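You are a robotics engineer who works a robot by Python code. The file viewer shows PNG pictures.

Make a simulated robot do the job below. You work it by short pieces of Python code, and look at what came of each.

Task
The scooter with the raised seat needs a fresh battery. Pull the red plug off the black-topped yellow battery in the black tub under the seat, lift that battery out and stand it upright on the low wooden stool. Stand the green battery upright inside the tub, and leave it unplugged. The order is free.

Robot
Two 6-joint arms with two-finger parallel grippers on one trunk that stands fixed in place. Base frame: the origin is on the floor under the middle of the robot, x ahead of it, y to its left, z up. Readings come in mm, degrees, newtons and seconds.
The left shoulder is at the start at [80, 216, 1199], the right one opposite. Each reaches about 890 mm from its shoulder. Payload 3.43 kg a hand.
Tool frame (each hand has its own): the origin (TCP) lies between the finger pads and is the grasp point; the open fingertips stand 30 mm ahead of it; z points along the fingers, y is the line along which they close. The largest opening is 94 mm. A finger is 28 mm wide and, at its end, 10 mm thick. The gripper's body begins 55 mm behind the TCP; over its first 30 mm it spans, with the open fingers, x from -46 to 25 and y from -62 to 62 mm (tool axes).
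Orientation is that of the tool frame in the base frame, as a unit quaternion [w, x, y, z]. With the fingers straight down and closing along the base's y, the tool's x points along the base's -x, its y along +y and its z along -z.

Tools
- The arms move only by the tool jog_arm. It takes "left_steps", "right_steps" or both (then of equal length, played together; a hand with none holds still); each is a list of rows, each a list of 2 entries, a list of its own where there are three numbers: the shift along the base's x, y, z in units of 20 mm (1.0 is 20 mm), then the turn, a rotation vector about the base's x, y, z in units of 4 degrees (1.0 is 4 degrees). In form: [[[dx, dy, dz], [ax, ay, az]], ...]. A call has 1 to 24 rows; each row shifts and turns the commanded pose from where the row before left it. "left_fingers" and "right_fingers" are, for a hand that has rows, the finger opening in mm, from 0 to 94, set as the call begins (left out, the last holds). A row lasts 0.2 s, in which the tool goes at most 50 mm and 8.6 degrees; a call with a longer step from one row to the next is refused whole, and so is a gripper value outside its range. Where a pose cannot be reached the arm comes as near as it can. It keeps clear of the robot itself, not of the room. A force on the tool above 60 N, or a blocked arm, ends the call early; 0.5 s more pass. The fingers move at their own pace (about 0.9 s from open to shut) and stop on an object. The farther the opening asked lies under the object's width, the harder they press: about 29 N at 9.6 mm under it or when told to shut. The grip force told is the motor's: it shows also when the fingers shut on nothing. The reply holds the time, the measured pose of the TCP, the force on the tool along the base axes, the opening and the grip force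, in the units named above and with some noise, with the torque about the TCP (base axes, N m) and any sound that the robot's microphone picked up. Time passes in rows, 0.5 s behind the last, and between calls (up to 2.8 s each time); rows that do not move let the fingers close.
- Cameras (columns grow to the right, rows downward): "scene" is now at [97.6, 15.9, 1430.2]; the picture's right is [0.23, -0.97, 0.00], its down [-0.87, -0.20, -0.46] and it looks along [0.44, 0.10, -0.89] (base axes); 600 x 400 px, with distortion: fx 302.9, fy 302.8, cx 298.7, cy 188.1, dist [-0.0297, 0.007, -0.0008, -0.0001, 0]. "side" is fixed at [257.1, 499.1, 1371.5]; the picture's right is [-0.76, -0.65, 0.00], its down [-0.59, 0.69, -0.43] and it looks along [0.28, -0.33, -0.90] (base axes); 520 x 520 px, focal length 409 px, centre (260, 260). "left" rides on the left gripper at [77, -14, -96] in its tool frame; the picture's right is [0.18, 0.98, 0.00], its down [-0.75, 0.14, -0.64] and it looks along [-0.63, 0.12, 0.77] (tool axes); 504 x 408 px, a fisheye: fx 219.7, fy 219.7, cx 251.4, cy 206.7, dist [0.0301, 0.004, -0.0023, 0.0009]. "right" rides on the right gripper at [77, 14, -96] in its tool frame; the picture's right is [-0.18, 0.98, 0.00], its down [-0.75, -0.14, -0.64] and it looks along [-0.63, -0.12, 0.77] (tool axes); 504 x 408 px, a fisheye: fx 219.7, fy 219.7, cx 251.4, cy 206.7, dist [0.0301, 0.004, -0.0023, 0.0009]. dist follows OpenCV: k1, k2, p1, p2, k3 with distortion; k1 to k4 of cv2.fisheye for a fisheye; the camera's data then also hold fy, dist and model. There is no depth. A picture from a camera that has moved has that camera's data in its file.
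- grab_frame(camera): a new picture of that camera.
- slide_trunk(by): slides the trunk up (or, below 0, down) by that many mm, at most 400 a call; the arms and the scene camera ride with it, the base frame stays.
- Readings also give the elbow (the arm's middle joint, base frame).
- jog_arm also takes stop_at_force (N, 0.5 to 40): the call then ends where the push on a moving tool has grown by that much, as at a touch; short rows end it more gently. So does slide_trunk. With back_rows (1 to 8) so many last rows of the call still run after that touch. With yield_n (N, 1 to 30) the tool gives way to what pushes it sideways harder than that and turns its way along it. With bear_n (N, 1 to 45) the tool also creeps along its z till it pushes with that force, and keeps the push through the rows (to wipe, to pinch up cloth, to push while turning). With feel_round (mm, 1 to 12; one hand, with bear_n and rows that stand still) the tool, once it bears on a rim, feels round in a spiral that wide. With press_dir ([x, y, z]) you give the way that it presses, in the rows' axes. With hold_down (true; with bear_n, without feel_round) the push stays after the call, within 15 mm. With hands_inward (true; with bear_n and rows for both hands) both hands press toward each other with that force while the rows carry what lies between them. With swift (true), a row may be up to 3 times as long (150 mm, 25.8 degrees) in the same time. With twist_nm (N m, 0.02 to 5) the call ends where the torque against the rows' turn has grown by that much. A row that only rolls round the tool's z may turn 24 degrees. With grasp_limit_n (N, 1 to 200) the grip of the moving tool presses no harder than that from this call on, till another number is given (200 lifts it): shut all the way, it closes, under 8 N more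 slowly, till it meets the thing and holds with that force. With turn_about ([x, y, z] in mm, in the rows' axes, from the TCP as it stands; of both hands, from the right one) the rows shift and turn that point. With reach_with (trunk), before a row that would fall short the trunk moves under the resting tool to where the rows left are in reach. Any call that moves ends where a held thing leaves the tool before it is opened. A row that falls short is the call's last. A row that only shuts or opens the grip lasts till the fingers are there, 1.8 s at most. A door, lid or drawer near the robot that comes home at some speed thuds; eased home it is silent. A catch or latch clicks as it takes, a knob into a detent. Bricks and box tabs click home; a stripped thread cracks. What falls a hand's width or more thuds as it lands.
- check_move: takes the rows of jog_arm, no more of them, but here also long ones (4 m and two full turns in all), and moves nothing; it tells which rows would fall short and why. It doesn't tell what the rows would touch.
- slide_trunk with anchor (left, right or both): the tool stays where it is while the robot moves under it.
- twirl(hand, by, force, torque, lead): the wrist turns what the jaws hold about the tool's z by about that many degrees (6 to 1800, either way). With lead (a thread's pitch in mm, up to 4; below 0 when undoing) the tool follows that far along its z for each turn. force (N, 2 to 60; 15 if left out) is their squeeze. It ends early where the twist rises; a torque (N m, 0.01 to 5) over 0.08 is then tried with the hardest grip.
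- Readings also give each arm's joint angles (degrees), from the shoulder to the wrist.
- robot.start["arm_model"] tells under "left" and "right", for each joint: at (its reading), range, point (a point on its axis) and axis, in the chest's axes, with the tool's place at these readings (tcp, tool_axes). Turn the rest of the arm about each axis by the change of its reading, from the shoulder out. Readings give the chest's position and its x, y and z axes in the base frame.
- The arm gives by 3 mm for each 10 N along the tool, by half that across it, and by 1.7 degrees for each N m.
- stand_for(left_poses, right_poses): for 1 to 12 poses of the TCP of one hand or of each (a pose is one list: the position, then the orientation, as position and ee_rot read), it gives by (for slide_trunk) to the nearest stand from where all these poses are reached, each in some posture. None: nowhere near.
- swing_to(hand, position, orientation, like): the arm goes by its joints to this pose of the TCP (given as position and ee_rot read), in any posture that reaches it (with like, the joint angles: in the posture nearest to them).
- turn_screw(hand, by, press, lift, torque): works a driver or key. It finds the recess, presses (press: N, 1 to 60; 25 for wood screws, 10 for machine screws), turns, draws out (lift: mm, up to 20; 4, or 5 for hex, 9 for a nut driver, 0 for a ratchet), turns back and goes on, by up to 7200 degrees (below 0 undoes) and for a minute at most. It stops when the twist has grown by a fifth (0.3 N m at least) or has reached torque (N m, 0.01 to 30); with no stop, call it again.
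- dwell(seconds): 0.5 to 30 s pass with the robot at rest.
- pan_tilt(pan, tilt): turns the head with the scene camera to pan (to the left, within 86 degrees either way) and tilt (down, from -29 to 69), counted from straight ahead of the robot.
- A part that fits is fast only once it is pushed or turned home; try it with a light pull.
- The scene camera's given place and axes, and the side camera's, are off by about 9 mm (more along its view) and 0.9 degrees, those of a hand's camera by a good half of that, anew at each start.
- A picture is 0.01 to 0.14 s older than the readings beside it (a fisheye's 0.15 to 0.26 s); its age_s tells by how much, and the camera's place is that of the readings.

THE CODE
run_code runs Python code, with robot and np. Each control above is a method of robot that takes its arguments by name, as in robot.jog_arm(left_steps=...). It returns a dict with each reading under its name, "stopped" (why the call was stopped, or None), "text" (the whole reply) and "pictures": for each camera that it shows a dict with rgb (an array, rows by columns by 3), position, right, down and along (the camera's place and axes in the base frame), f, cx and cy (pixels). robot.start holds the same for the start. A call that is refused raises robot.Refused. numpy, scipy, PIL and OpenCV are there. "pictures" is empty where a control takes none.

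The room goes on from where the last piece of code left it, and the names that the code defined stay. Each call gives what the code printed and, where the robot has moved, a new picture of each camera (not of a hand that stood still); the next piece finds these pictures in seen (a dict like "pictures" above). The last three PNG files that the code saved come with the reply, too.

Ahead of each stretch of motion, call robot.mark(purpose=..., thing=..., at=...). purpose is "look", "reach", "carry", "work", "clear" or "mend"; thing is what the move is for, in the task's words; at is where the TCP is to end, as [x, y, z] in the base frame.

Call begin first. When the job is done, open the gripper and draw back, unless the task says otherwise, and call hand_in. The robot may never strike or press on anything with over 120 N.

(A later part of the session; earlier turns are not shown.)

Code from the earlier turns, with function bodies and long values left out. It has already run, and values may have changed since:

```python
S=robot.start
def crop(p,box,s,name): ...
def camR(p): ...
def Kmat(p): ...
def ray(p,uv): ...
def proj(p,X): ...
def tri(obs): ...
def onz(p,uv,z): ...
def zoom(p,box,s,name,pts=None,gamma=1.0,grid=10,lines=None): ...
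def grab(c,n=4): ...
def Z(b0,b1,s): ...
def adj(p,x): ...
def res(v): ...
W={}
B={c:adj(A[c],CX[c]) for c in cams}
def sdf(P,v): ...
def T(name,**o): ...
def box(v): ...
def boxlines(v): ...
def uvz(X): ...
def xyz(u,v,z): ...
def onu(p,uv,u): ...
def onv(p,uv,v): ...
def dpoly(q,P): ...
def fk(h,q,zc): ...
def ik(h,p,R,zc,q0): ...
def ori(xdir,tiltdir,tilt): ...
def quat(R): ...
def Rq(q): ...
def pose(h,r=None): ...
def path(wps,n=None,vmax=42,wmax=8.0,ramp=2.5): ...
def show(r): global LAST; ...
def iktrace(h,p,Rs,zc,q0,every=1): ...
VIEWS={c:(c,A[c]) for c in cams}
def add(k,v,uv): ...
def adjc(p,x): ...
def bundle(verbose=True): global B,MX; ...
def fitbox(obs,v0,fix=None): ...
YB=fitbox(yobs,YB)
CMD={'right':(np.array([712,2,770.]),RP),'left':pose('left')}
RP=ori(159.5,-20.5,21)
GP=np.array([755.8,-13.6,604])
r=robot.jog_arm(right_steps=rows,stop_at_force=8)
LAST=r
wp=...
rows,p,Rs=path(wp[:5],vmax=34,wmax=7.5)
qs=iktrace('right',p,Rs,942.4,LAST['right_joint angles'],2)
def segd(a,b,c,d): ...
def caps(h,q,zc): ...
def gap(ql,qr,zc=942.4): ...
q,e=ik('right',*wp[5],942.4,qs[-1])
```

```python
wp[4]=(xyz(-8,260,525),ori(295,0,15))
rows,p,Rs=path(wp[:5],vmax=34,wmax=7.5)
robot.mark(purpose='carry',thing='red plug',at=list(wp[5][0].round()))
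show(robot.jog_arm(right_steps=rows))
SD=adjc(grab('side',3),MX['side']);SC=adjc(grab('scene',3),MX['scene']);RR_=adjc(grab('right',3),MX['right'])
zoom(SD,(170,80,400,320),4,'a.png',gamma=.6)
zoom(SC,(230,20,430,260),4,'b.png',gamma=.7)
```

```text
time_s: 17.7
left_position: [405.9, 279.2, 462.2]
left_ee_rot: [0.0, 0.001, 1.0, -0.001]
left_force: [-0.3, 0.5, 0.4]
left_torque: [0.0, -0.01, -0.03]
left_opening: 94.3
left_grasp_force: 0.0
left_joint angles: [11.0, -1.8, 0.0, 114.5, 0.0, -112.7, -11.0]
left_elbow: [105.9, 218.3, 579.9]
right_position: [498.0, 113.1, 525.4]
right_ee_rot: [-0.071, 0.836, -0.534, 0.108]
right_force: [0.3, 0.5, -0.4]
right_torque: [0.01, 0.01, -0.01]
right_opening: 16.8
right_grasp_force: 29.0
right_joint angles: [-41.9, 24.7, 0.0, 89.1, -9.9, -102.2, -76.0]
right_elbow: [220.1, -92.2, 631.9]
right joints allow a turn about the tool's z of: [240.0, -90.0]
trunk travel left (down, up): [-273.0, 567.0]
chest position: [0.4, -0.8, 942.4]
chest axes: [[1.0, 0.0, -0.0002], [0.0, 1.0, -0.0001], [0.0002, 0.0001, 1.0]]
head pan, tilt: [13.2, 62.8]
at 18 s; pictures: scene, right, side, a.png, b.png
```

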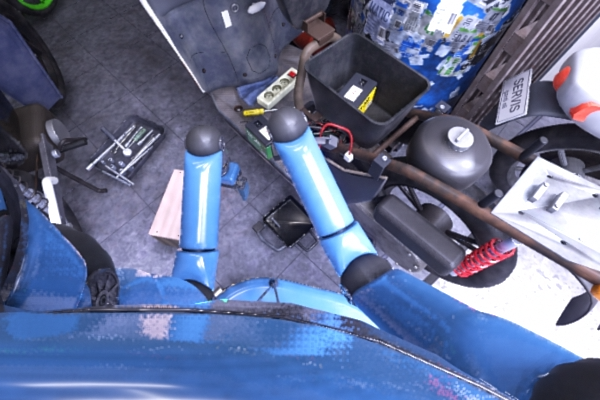

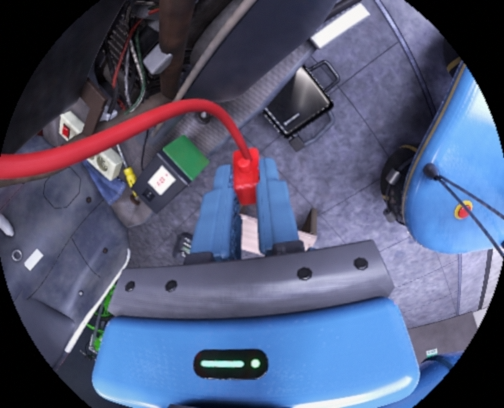

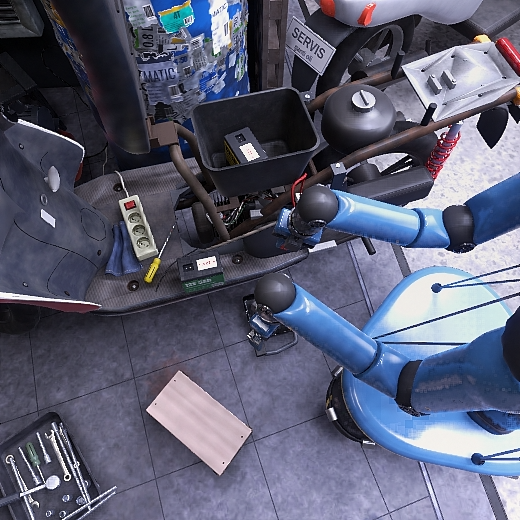

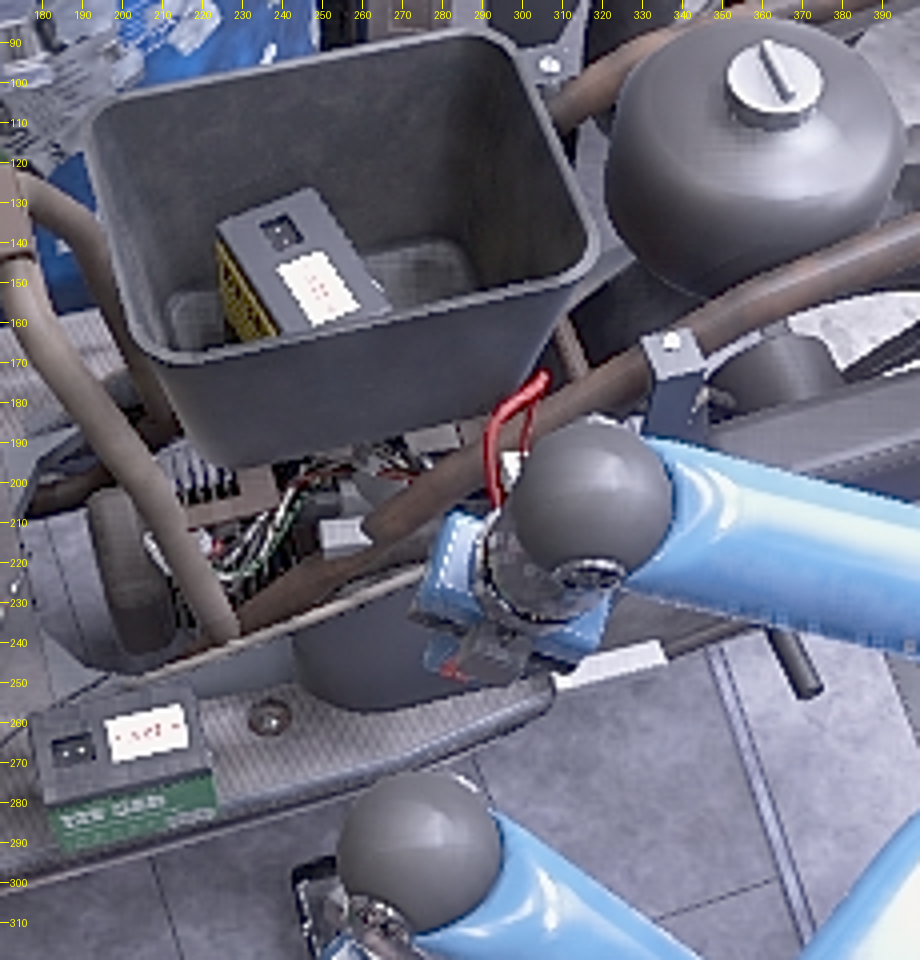

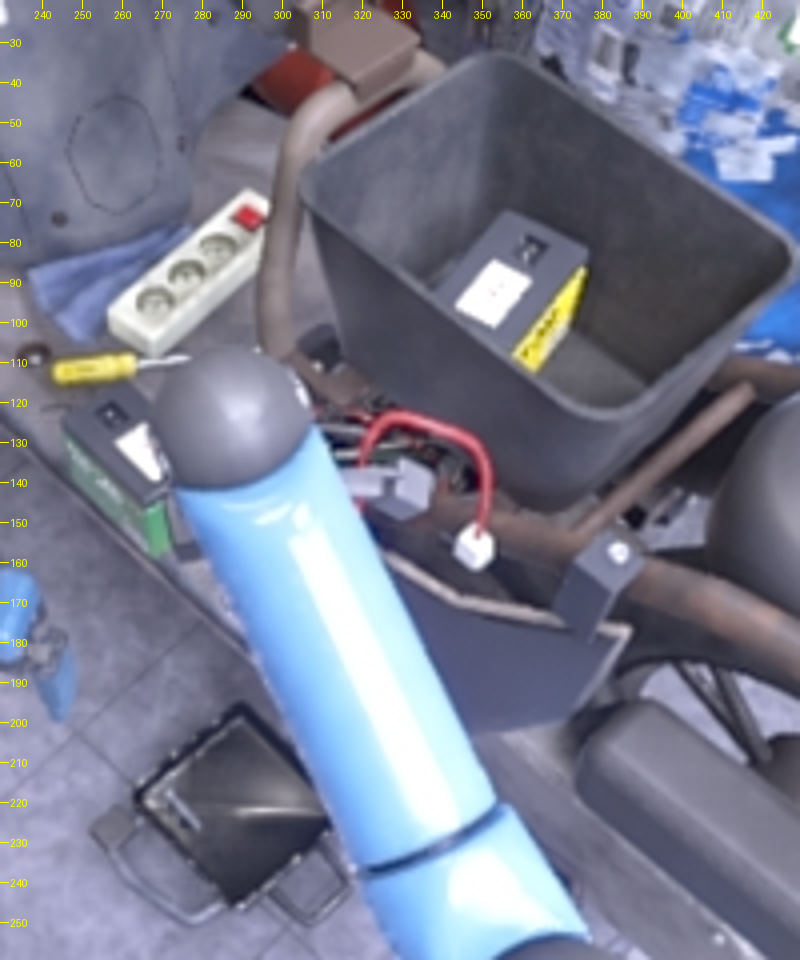

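```python
VIEWS['scene2']=('scene',dict(grab('scene',4)))
rows,p,Rs=path([pose('right'),(xyz(-45,255,440),ori(308,-15,19)),(xyz(-58,243,385),ori(315,-25,22))],vmax=30,wmax=6)
qs=iktrace('right',p,Rs,942.4,LAST['right_joint angles'],2)
print([round(gap(LAST['left_joint angles'],q)) for q in qs])
show(robot.jog_arm(right_steps=rows))
SD=adjc(grab('side',3),MX['side']);SC=adjc(grab('scene',3),MX['scene'])
zoom(SD,(220,130,400,320),5,'a.png',gamma=.6)
zoom(SC,(260,80,420,260),5,'b.png',gamma=.7)
```

```text
0 [498. 113. 525.] [ -9. 261. 525.] [ -42.   25.    0.   89.  -10. -102.  -76.] 0.0 elbow [218. -92. 629.]
2 [490. 101. 498.] [-23. 261. 498.] [-42.  22.   0.  89. -12. -99. -80.] 0.0 elbow [ 204. -102.  620.]
4 [483.  80. 442.] [-44. 255. 442.] [-43.  17.   0.  85. -16. -91. -87.] 0.0 elbow [ 185. -119.  608.]
6 [485.  65. 394.] [-56. 245. 394.] [-43.  17.   0.  76. -20. -84. -91.] 0.0 elbow [ 182. -122.  606.]
7 [486.  62. 385.] [-58. 243. 385.] [-43.  17.   0.  74. -20. -83. -91.] 0.0 elbow [ 182. -121.  606.]
[63, 62, 59, 56, 61, 70, 67, 64]
time_s: 19.5
left_position: [405.8, 279.2, 462.2]
left_ee_rot: [0.0, 0.001, 1.0, -0.001]
left_force: [-0.2, 0.3, -0.7]
left_torque: [-0.02, 0.0, -0.03]
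left_opening: 94.3
left_grasp_force: 0.1
left_joint angles: [11.0, -1.8, 0.0, 114.5, 0.0, -112.7, -11.0]
left_elbow: [105.9, 218.3, 579.9]
right_position: [487.6, 63.6, 385.7]
right_ee_rot: [0.007, 0.907, -0.376, 0.192]
right_force: [-0.3, 0.2, -0.5]
right_torque: [-0.02, -0.01, -0.03]
right_opening: 16.8
right_grasp_force: 29.0
right_joint angles: [-42.7, 16.7, 0.0, 74.3, -20.6, -82.5, -91.1]
right_elbow: [184.5, -118.6, 607.3]
right joints allow a turn about the tool's z of: [260.0, -80.0]
trunk travel left (down, up): [-273.0, 567.0]
chest position: [0.4, -0.9, 942.4]
chest axes: [[1.0, 0.0, -0.0002], [0.0, 1.0, 0.0], [0.0002, 0.0, 1.0]]
head pan, tilt: [13.2, 62.8]
at 20 s; pictures: scene, right, side, a.png, b.png
```

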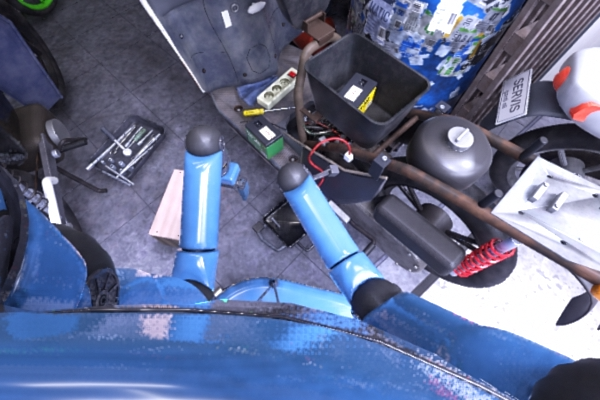

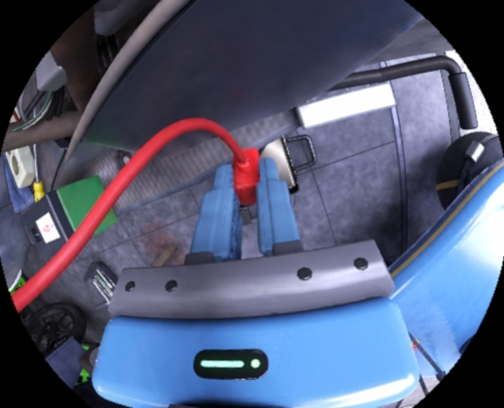

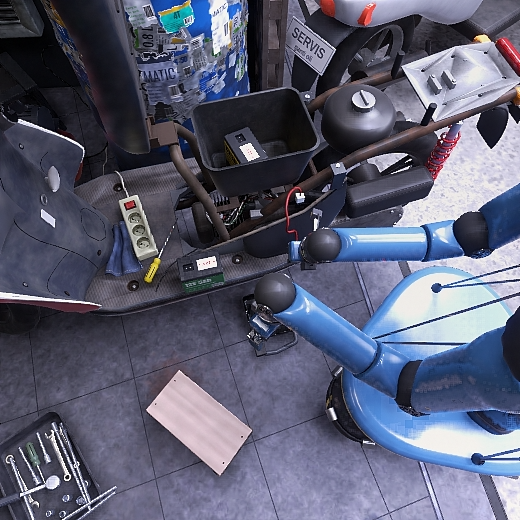

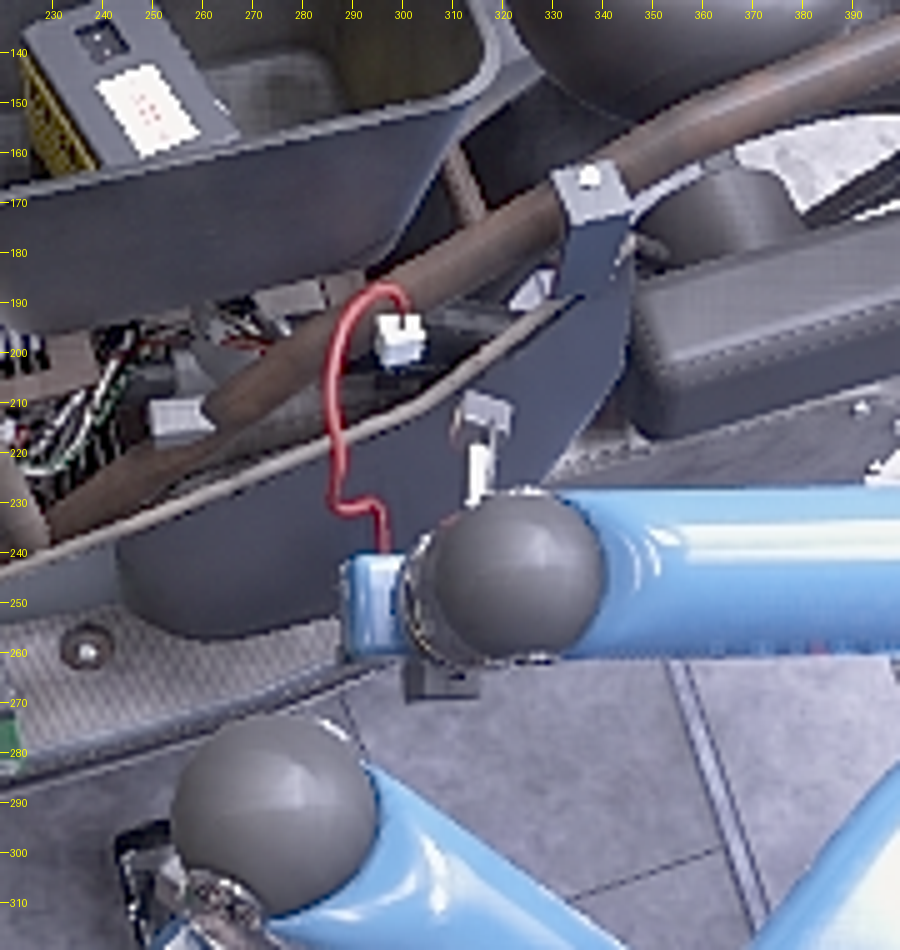

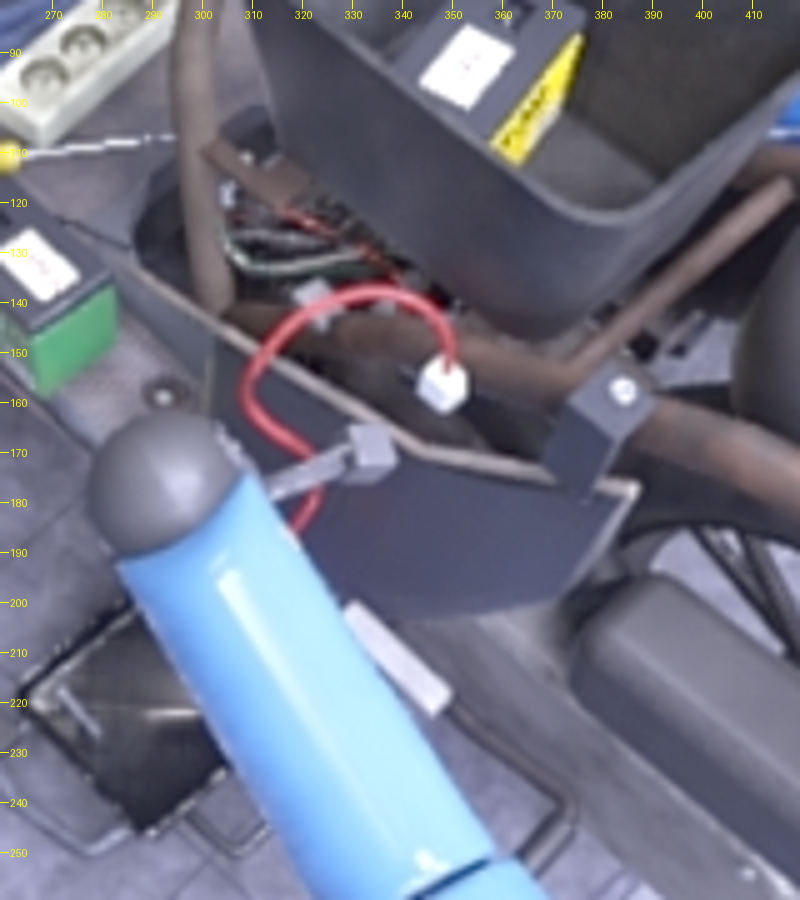

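```python
robot.mark(purpose='clear',thing='red plug',at=[335,-85,485])
r=robot.jog_arm(right_steps=[[[0,0,0],[0,0,0]]],right_fingers=60); show(r)
SD=adjc(grab('side',3),MX['side']);SC=adjc(grab('scene',3),MX['scene'])
zoom(SD,(220,130,400,320),5,'a.png',gamma=.6)
zoom(SC,(260,80,420,260),5,'b.png',gamma=.7)
```

```text
time_s: 20.6
left_position: [405.8, 279.2, 462.2]
left_ee_rot: [0.0, 0.001, 1.0, -0.001]
left_force: [-1.0, -0.3, -0.8]
left_mean force: [0.2, 0.08, 0.19]
left_torque: [0.0, 0.01, 0.01]
left_opening: 94.3
left_grasp_force: 0.1
left_joint angles: [11.0, -1.8, 0.0, 114.5, 0.0, -112.7, -11.0]
left_elbow: [105.9, 218.3, 579.9]
right_position: [487.6, 63.5, 385.9]
right_ee_rot: [0.007, 0.907, -0.376, 0.192]
right_force: [0.6, 0.1, 0.8]
right_mean force: [0.09, 0.02, -0.07]
right_torque: [0.01, 0.02, 0.01]
right_opening: 59.7
right_grasp_force: 0.1
right_joint angles: [-42.7, 16.7, 0.0, 74.3, -20.6, -82.6, -91.1]
right_elbow: [184.5, -118.6, 607.3]
right joints allow a turn about the tool's z of: [260.0, -80.0]
trunk travel left (down, up): [-273.0, 567.0]
chest position: [0.4, -0.8, 942.4]
chest axes: [[1.0, 0.0, -0.0002], [0.0, 1.0, -0.0001], [0.0002, 0.0001, 1.0]]
head pan, tilt: [13.2, 62.8]
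at 21 s; pictures: scene, right, side, a.png, b.png
```

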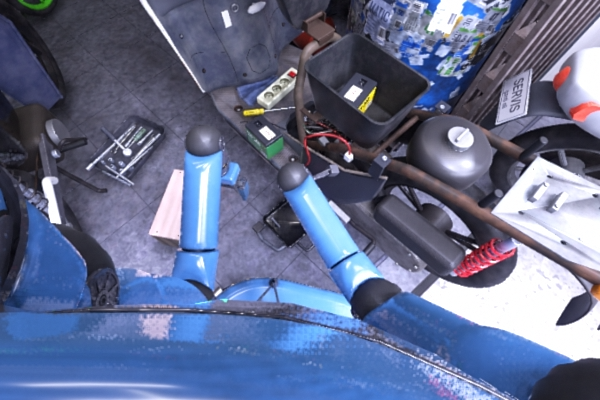

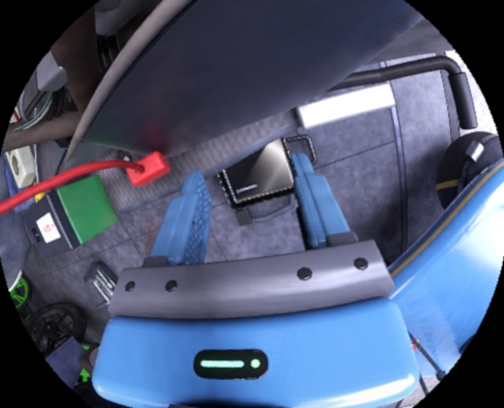

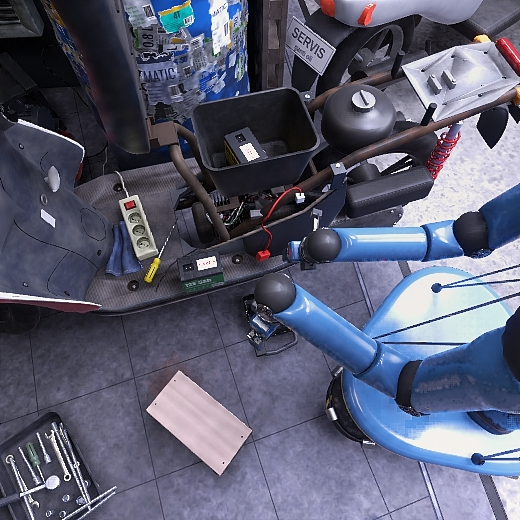

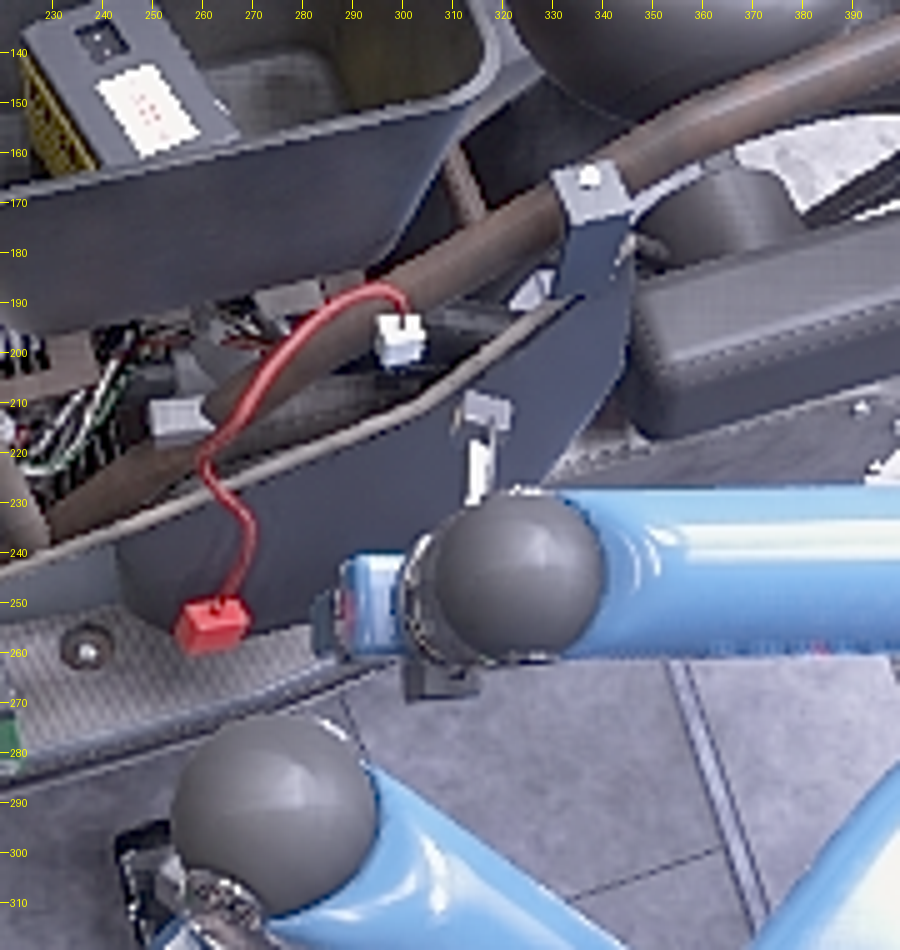

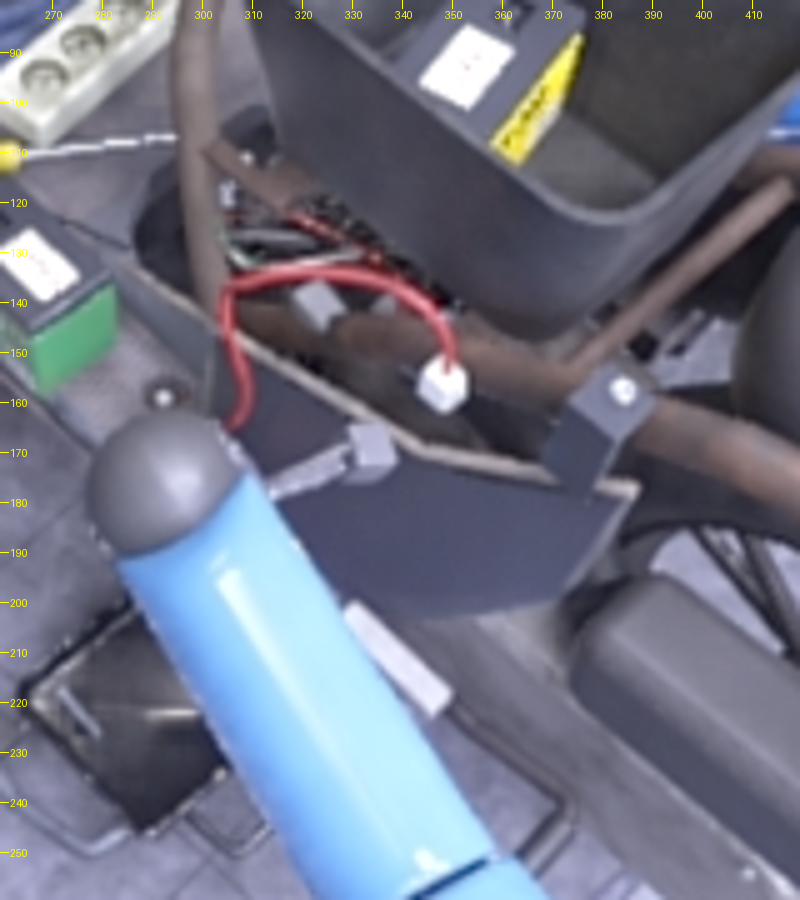

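```python
RRt=grab('right',2);print('plug',uvz(tri([(SD,Z(220,130,5)(212,625)),(adjc(RRt,MX['right']),np.array([147,168]))])[0]).round())
wl=[pose('left'),(np.array([490,280,560.]),ori(130,5,12)),(np.array([600,175,690.]),ori(65,-3,20)),(np.array([708,18,715.]),ori(2,-6,17))]
rowsL,pL,RL=path(wl,n=24,ramp=1.5)
wr=[pose('right'),(np.array([425,15,445.]),ori(308,-15,20)),(np.array([335,-90,480.]),ori(300,10,16))]
rowsR,pR,RsR=path(wr,n=11)
rowsR=rowsR+[[[0,0,0],[0,0,0]]]*13;pR=np.r_[pR,[pR[-1]]*13];RsR=np.r_[RsR,[RsR[-1]]*13]
print(max(np.linalg.norm(r[1])*4 for r in rowsL),max(np.linalg.norm(r[0])*20 for r in rowsL))
ql=iktrace('left',pL,RL,942.4,LAST['left_joint angles'],2)
qr=iktrace('right',pR,RsR,942.4,LAST['right_joint angles'],6)
print([round(gap(a,b)) for a,b in zip(ql,qr)])
print(robot.check_move(left_steps=rowsL,right_steps=rowsR)['text'])
for xd in (-8,-10.5,-12,-14):
    R=ori(xd,xd,16);q,e=ik('left',np.array([735.5,-7,555]),R,942.4,ql[-1]);print(xd,q.round(1),e,round(gap(q,qr[-1])))
```

```text
plug [ 30. 197. 348.]
7.842392619067432 27.191287593774423
0 [406. 279. 462.] [ 80. 429. 462.] [  11.   -2.    0.  115.    0. -113.  -11.] 0.0 elbow [104. 220. 579.]
2 [424. 280. 483.] [ 91. 413. 483.] [  10.    0.    0.  116.   -1. -114.  -21.] 0.0 elbow [119. 223. 580.]
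4 [450. 280. 513.] [105. 392. 513.] [   9.    4.    0.  117.   -1. -115.  -36.] 0.0 elbow [141. 226. 584.]
6 [476. 280. 543.] [119. 370. 543.] [   9.    8.    0.  118.    0. -116.  -51.] 0.0 elbow [165. 229. 589.]
8 [502. 278. 575.] [132. 347. 575.] [   9.   13.    0.  118.    1. -117.  -65.] 0.0 elbow [193. 233. 597.]
10 [528. 261. 612.] [131. 316. 612.] [   6.   18.    0.  117.    0. -120.  -78.] 0.0 elbow [227. 231. 610.]
12 [555. 232. 649.] [122. 278. 649.] [   2.   24.    0.  116.   -0. -123.  -90.] 0.0 elbow [261. 221. 627.]
14 [581. 198. 678.] [108. 237. 678.] [  -2.   29.    0.  112.   -1. -123. -102.] 0.0 elbow [290. 207. 645.]
16 [608. 166. 693.] [ 95. 197. 693.] [  -6.   34.    0.  107.   -1. -121. -115.] 0.0 elbow [311. 193. 662.]
18 [635. 131. 702.] [ 81. 156. 702.] [  -9.   39.    0.  100.   -2. -119. -127.] 0.0 elbow [332. 175. 683.]
20 [662.  93. 710.] [ 63. 112. 710.] [ -13.   44.    0.   91.   -2. -116. -140.] 0.0 elbow [351. 155. 707.]
22 [689.  50. 714.] [ 42.  67. 714.] [ -16.   50.    0.   80.   -3. -112. -152.] 0.0 elbow [369. 132. 737.]
24 [708.  18. 715.] [ 26.  33. 715.] [ -19.   55.    0.   70.   -4. -108. -161.] 0.0 elbow [380. 115. 763.]
0 [488.  64. 386.] [-56. 243. 386.] [-43.  17.   0.  74. -21. -83. -91.] 0.0 elbow [ 183. -120.  607.]
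6 [403.  -7. 457.] [-161.  275.  457.] [-40.  -1.   0. 111. -14. -97. -89.] 0.0 elbow [ 101. -198.  579.]
12 [335. -90. 480.] [-268.  287.  480.] [-30. -18.   0. 131.  -5. -98. -91.] 0.0 elbow [  14. -254.  586.]
18 [335. -90. 480.] [-268.  287.  480.] [-30. -18.   0. 131.  -5. -98. -91.] 0.0 elbow [  14. -254.  586.]
24 [335. -90. 480.] [-268.  287.  480.] [-30. -18.   0. 131.  -5. -98. -91.] 0.0 elbow [  14. -254.  586.]
[64, 67, 77, 96, 110, 129, 154, 175, 197, 214, 217, 214, 206, 199, 192, 186, 181, 176, 172, 167, 160, 154, 150, 147, 146]
left hand would fall short: row 7, 8, 9, 10, 11, 12, 13 (row 7: joint 5 at its end (1 is at the shoulder); short by 22.0 mm and 8.0 degrees; another posture of the arm reaches the last pose; with reach_with the robot looks for a place from which the rows are in reach)
-8 [ -19.7   54.8    0.    39.6   -3.3  -78.8 -168.1] 3.084382365333278e-13 141
-10.5 [ -19.5   54.7    0.    39.9   -2.5  -78.8 -170.9] 4.997529172634326e-13 142
-12 [ -19.3   54.6    0.    40.1   -2.   -78.8 -172.5] 1.0982413774545463e-12 142
-14 [ -19.2   54.5    0.    40.2   -1.4  -78.8 -174.8] 8.123796976618875e-13 143
at 21 s; pictures: scene, side
```

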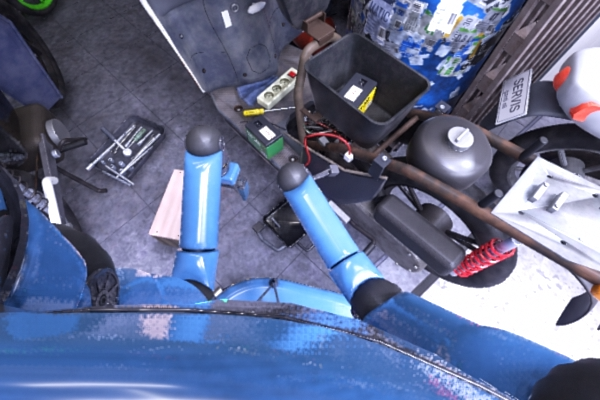

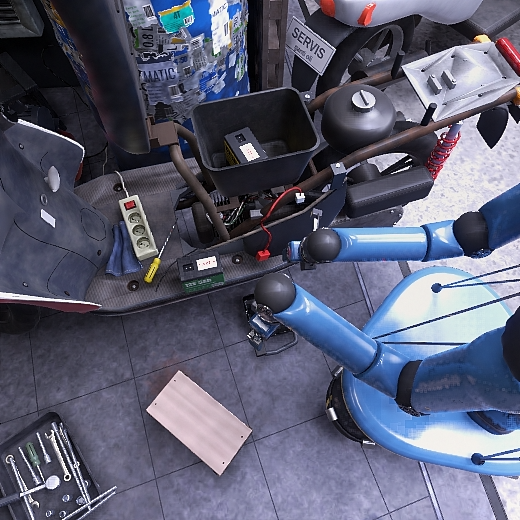

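```python
def tbox(p,R,xr,yr,zr):
    c=lambda i,j,k:p+R@[xr[i],yr[j],zr[k]];q=[(0,0),(0,1),(1,1),(1,0),(0,0)]
    return [[c(*x,0) for x in q],[c(*x,1) for x in q]]+[[c(*x,0),c(*x,1)] for x in q[:4]]
pr,Rr=pose('right',S);pl,Rl=pose('left',S)
zoom(B['side'],(310,30,430,170),7,'a.png',gamma=.7,lines=tbox(pr,Rr,(-46,25),(-62,62),(-55,-85))+tbox(pr,Rr,(-46,25),(-50,50),(-85,-125)))
zoom(B['side'],(230,220,320,330),9,'b.png',gamma=.7,lines=tbox(pl,Rl,(-46,25),(-62,62),(-55,-85))+tbox(pl,Rl,(-46,25),(-50,50),(-85,-125)))
wl=[pose('left'),(np.array([505,275,555.]),ori(130,7,17)),(np.array([618,165,690.]),ori(65,-5,28)),(np.array([712,14,712.]),ori(2,-6,17))]
rowsL,pL,RL=path(wl,n=24,ramp=1.5)
print(max(np.linalg.norm(r[1])*4 for r in rowsL),max(np.linalg.norm(r[0])*20 for r in rowsL))
ql=iktrace('left',pL,RL,942.4,LAST['left_joint angles'],2)
print([round(gap(a,b)) for a,b in zip(ql,qr)])
print([uvz(p+R@[88,-14,-100]).round().tolist() for p,R in zip(pL[::2],RL[::2])])
print(robot.check_move(left_steps=rowsL,right_steps=rowsR)['text'])
```

```text
7.93511178350484 28.825763557987706
0 [406. 279. 462.] [ 80. 429. 462.] [  11.   -2.    0.  115.    0. -113.  -11.] 0.0 elbow [104. 220. 579.]
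2 [428. 279. 481.] [ 92. 410. 481.] [  10.    0.    0.  116.   -1. -112.  -21.] 0.0 elbow [118. 222. 580.]
4 [458. 278. 509.] [108. 384. 509.] [   9.    3.    0.  117.   -2. -111.  -35.] 0.0 elbow [138. 224. 583.]
6 [488. 276. 537.] [123. 358. 537.] [   8.    7.    0.  118.   -1. -110.  -49.] 0.0 elbow [159. 227. 587.]
8 [517. 272. 568.] [135. 332. 568.] [   7.   11.    0.  118.    0. -110.  -64.] 0.0 elbow [184. 229. 594.]
10 [545. 254. 607.] [135. 298. 607.] [   5.   16.    0.  117.   -0. -113.  -77.] 0.0 elbow [217. 226. 605.]
12 [573. 223. 647.] [124. 258. 647.] [   1.   22.    0.  116.   -1. -114.  -89.] 0.0 elbow [251. 217. 621.]
14 [600. 188. 678.] [110. 216. 678.] [  -3.   28.    0.  113.   -1. -114. -101.] 0.0 elbow [280. 204. 638.]
16 [626. 155. 693.] [ 96. 177. 693.] [  -6.   32.    0.  108.   -0. -113. -114.] 0.0 elbow [302. 191. 655.]
18 [650. 121. 701.] [ 81. 138. 701.] [ -10.   38.    0.  100.   -0. -113. -126.] 0.0 elbow [327. 174. 678.]
20 [674.  84. 707.] [ 63.  98. 707.] [ -13.   44.    0.   90.   -1. -112. -139.] 0.0 elbow [350. 154. 706.]
22 [696.  44. 711.] [ 41.  57. 711.] [ -16.   50.    0.   78.   -3. -109. -152.] 0.0 elbow [369. 131. 738.]
24 [712.  14. 712.] [ 25.  27. 712.] [ -19.   55.    0.   68.   -4. -106. -161.] 0.0 elbow [381. 113. 766.]
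[64, 67, 77, 92, 104, 124, 148, 171, 192, 213, 216, 213, 204, 196, 189, 183, 178, 173, 169, 165, 159, 153, 149, 146, 146]
[[21.0, 495.0, 562.0], [41.0, 489.0, 576.0], [71.0, 479.0, 596.0], [105.0, 463.0, 619.0], [138.0, 440.0, 647.0], [158.0, 402.0, 688.0], [165.0, 352.0, 733.0], [165.0, 297.0, 770.0], [161.0, 239.0, 792.0], [151.0, 173.0, 809.0], [130.0, 106.0, 823.0], [99.0, 39.0, 831.0], [72.0, -7.0, 833.0]]
every row is in reach
at 21 s; pictures: scene, side, a.png, b.png
```

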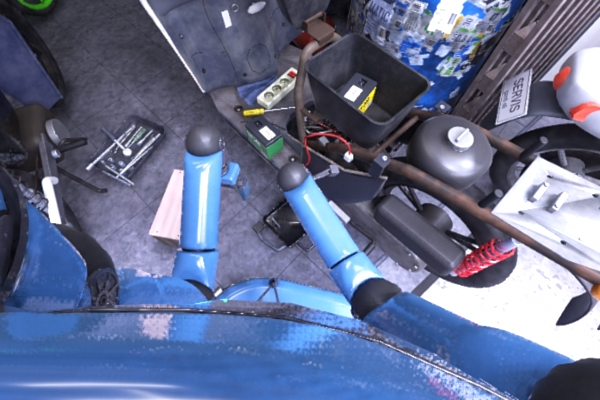

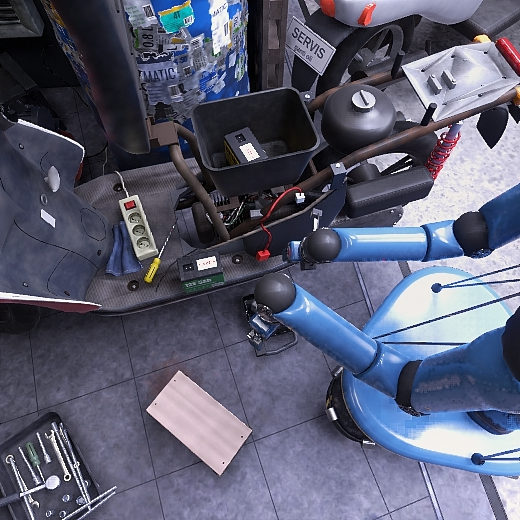

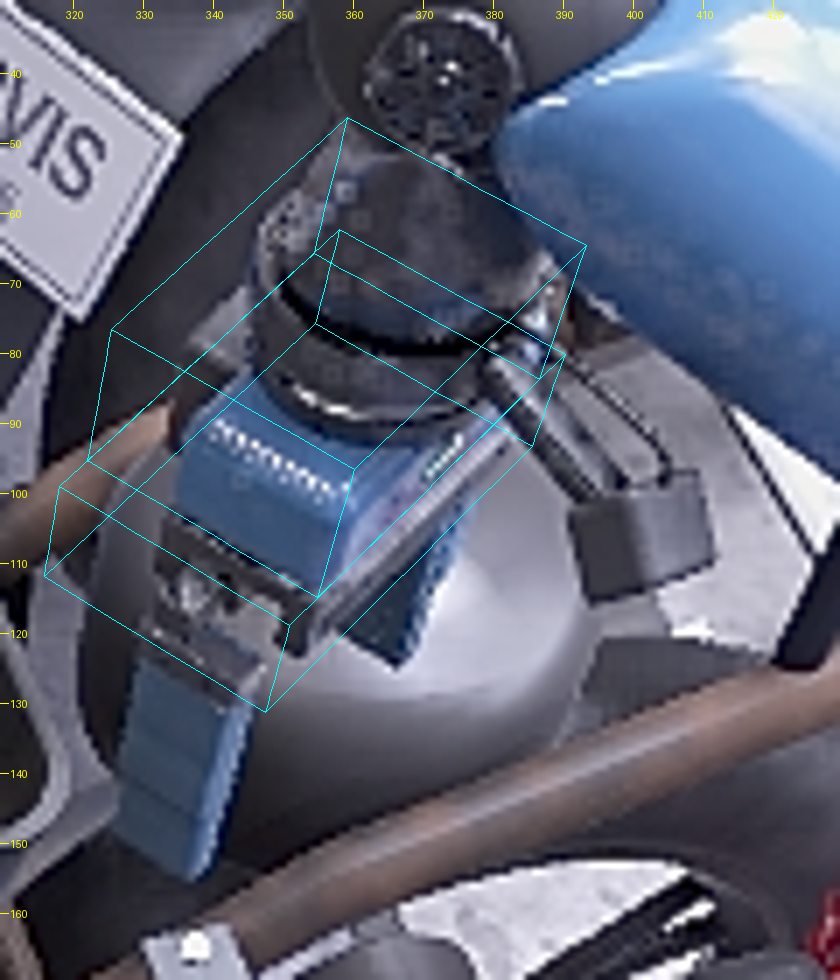

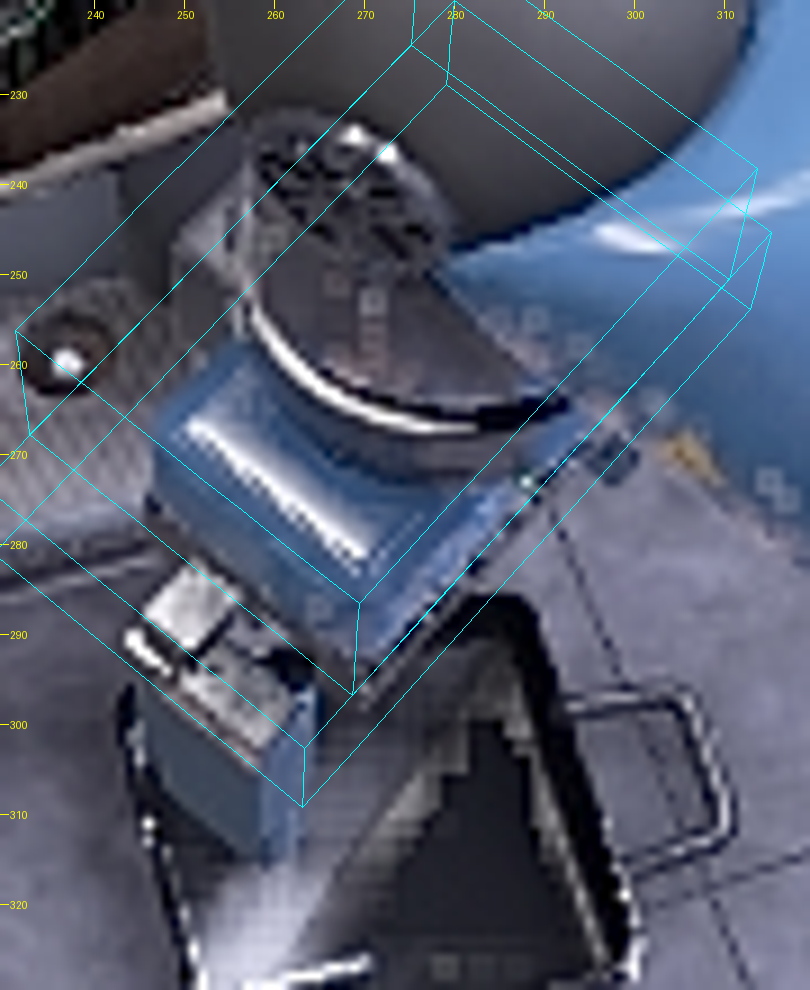

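```python
wl[-1]=(np.array([716,10,708.]),ori(0,-6,21))
rowsL,pL,RL=path(wl,n=24,ramp=1.5)
print(max(np.linalg.norm(r[1])*4 for r in rowsL))
c=robot.check_move(left_steps=rowsL,right_steps=rowsR)['text'];print(c)
if c.startswith('every'):
    robot.mark(purpose='reach',thing='black-topped yellow battery',at=[733,-6,552])
    show(robot.jog_arm(left_steps=rowsL,right_steps=rowsR))
    L3=grab('left',4);VIEWS['left3']=('left',L3)
    zoom(adjc(L3,MX['left']),(90,0,420,250),3,'a.png',gamma=.6,lines=boxlines(YB),grid=20)
```

```text
7.999052414899343
every row is in reach
time_s: 26.3
left_position: [716.6, 9.6, 708.5]
left_ee_rot: [0.019, 0.983, 0.0, 0.182]
left_force: [1.1, -0.2, 0.0]
left_torque: [-0.01, -0.03, 0.0]
left_opening: 94.3
left_grasp_force: 0.0
left_joint angles: [-19.5, 53.0, 0.0, 70.7, -5.0, -103.2, -162.4]
left_elbow: [373.0, 112.4, 755.9]
right_position: [334.7, -89.9, 477.7]
right_ee_rot: [-0.089, 0.858, -0.495, 0.105]
right_force: [0.0, -0.5, 0.1]
right_torque: [0.04, 0.0, 0.03]
right_opening: 59.7
right_grasp_force: 0.1
right_joint angles: [-29.9, -18.1, 0.0, 130.8, -5.3, -97.7, -91.5]
right_elbow: [13.8, -253.1, 585.0]
left joints allow a turn about the tool's z of: [10.0, -330.0]
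right joints allow a turn about the tool's z of: [260.0, -80.0]
trunk travel left (down, up): [-273.0, 567.0]
chest position: [0.4, -0.8, 942.4]
chest axes: [[1.0, 0.0, -0.0002], [0.0, 1.0, -0.0001], [0.0002, 0.0001, 1.0]]
head pan, tilt: [13.2, 62.8]
at 26 s; pictures: scene, right, left, side, a.png
```

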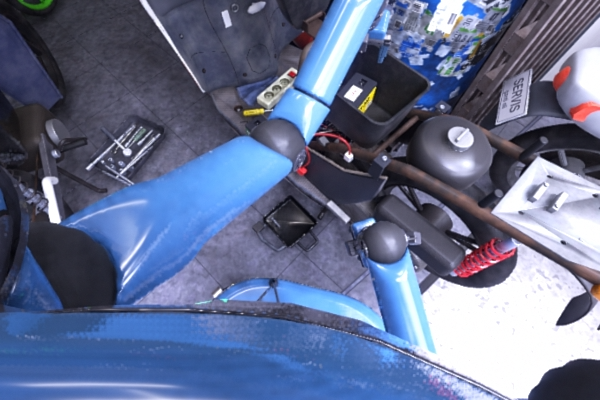

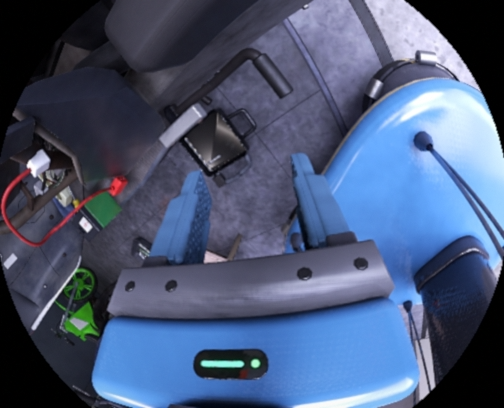

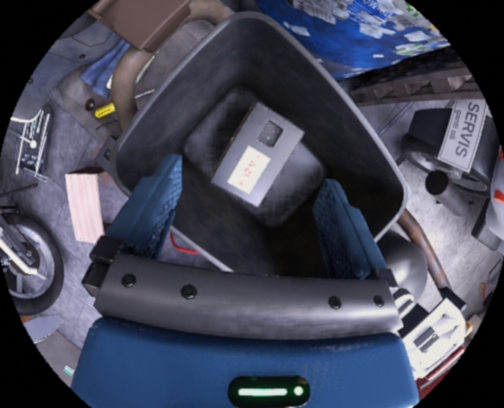

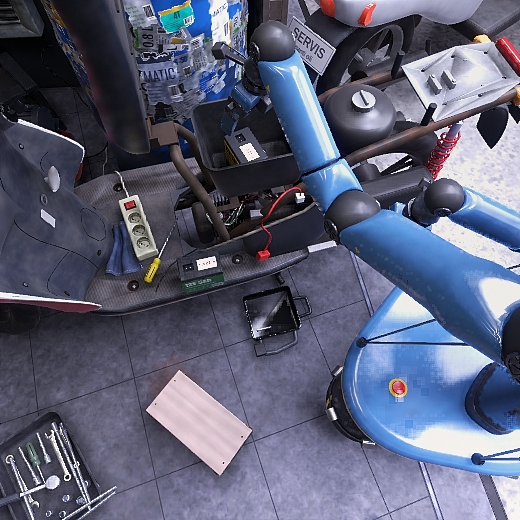

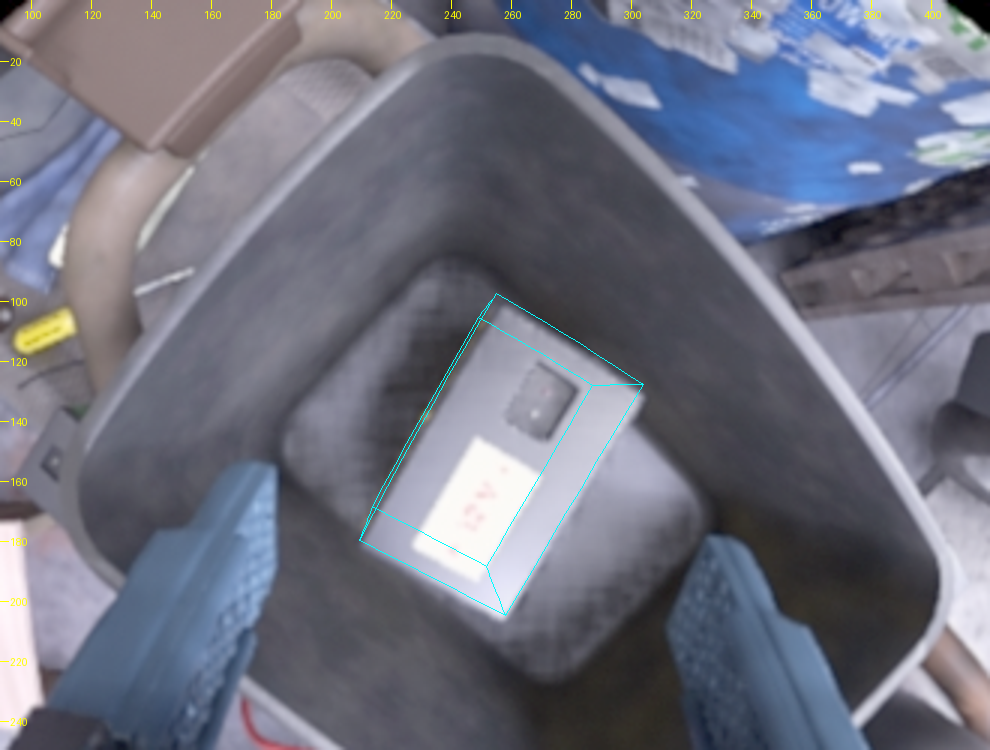

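```python
zoom(L3,(195,85,320,215),8,'a.png',gamma=.7)
zoom(VIEWS['scene2'][1],(235,25,435,165),5,'b.png',gamma=.7)
```

```text
at 26 s; pictures: a.png, b.png
```

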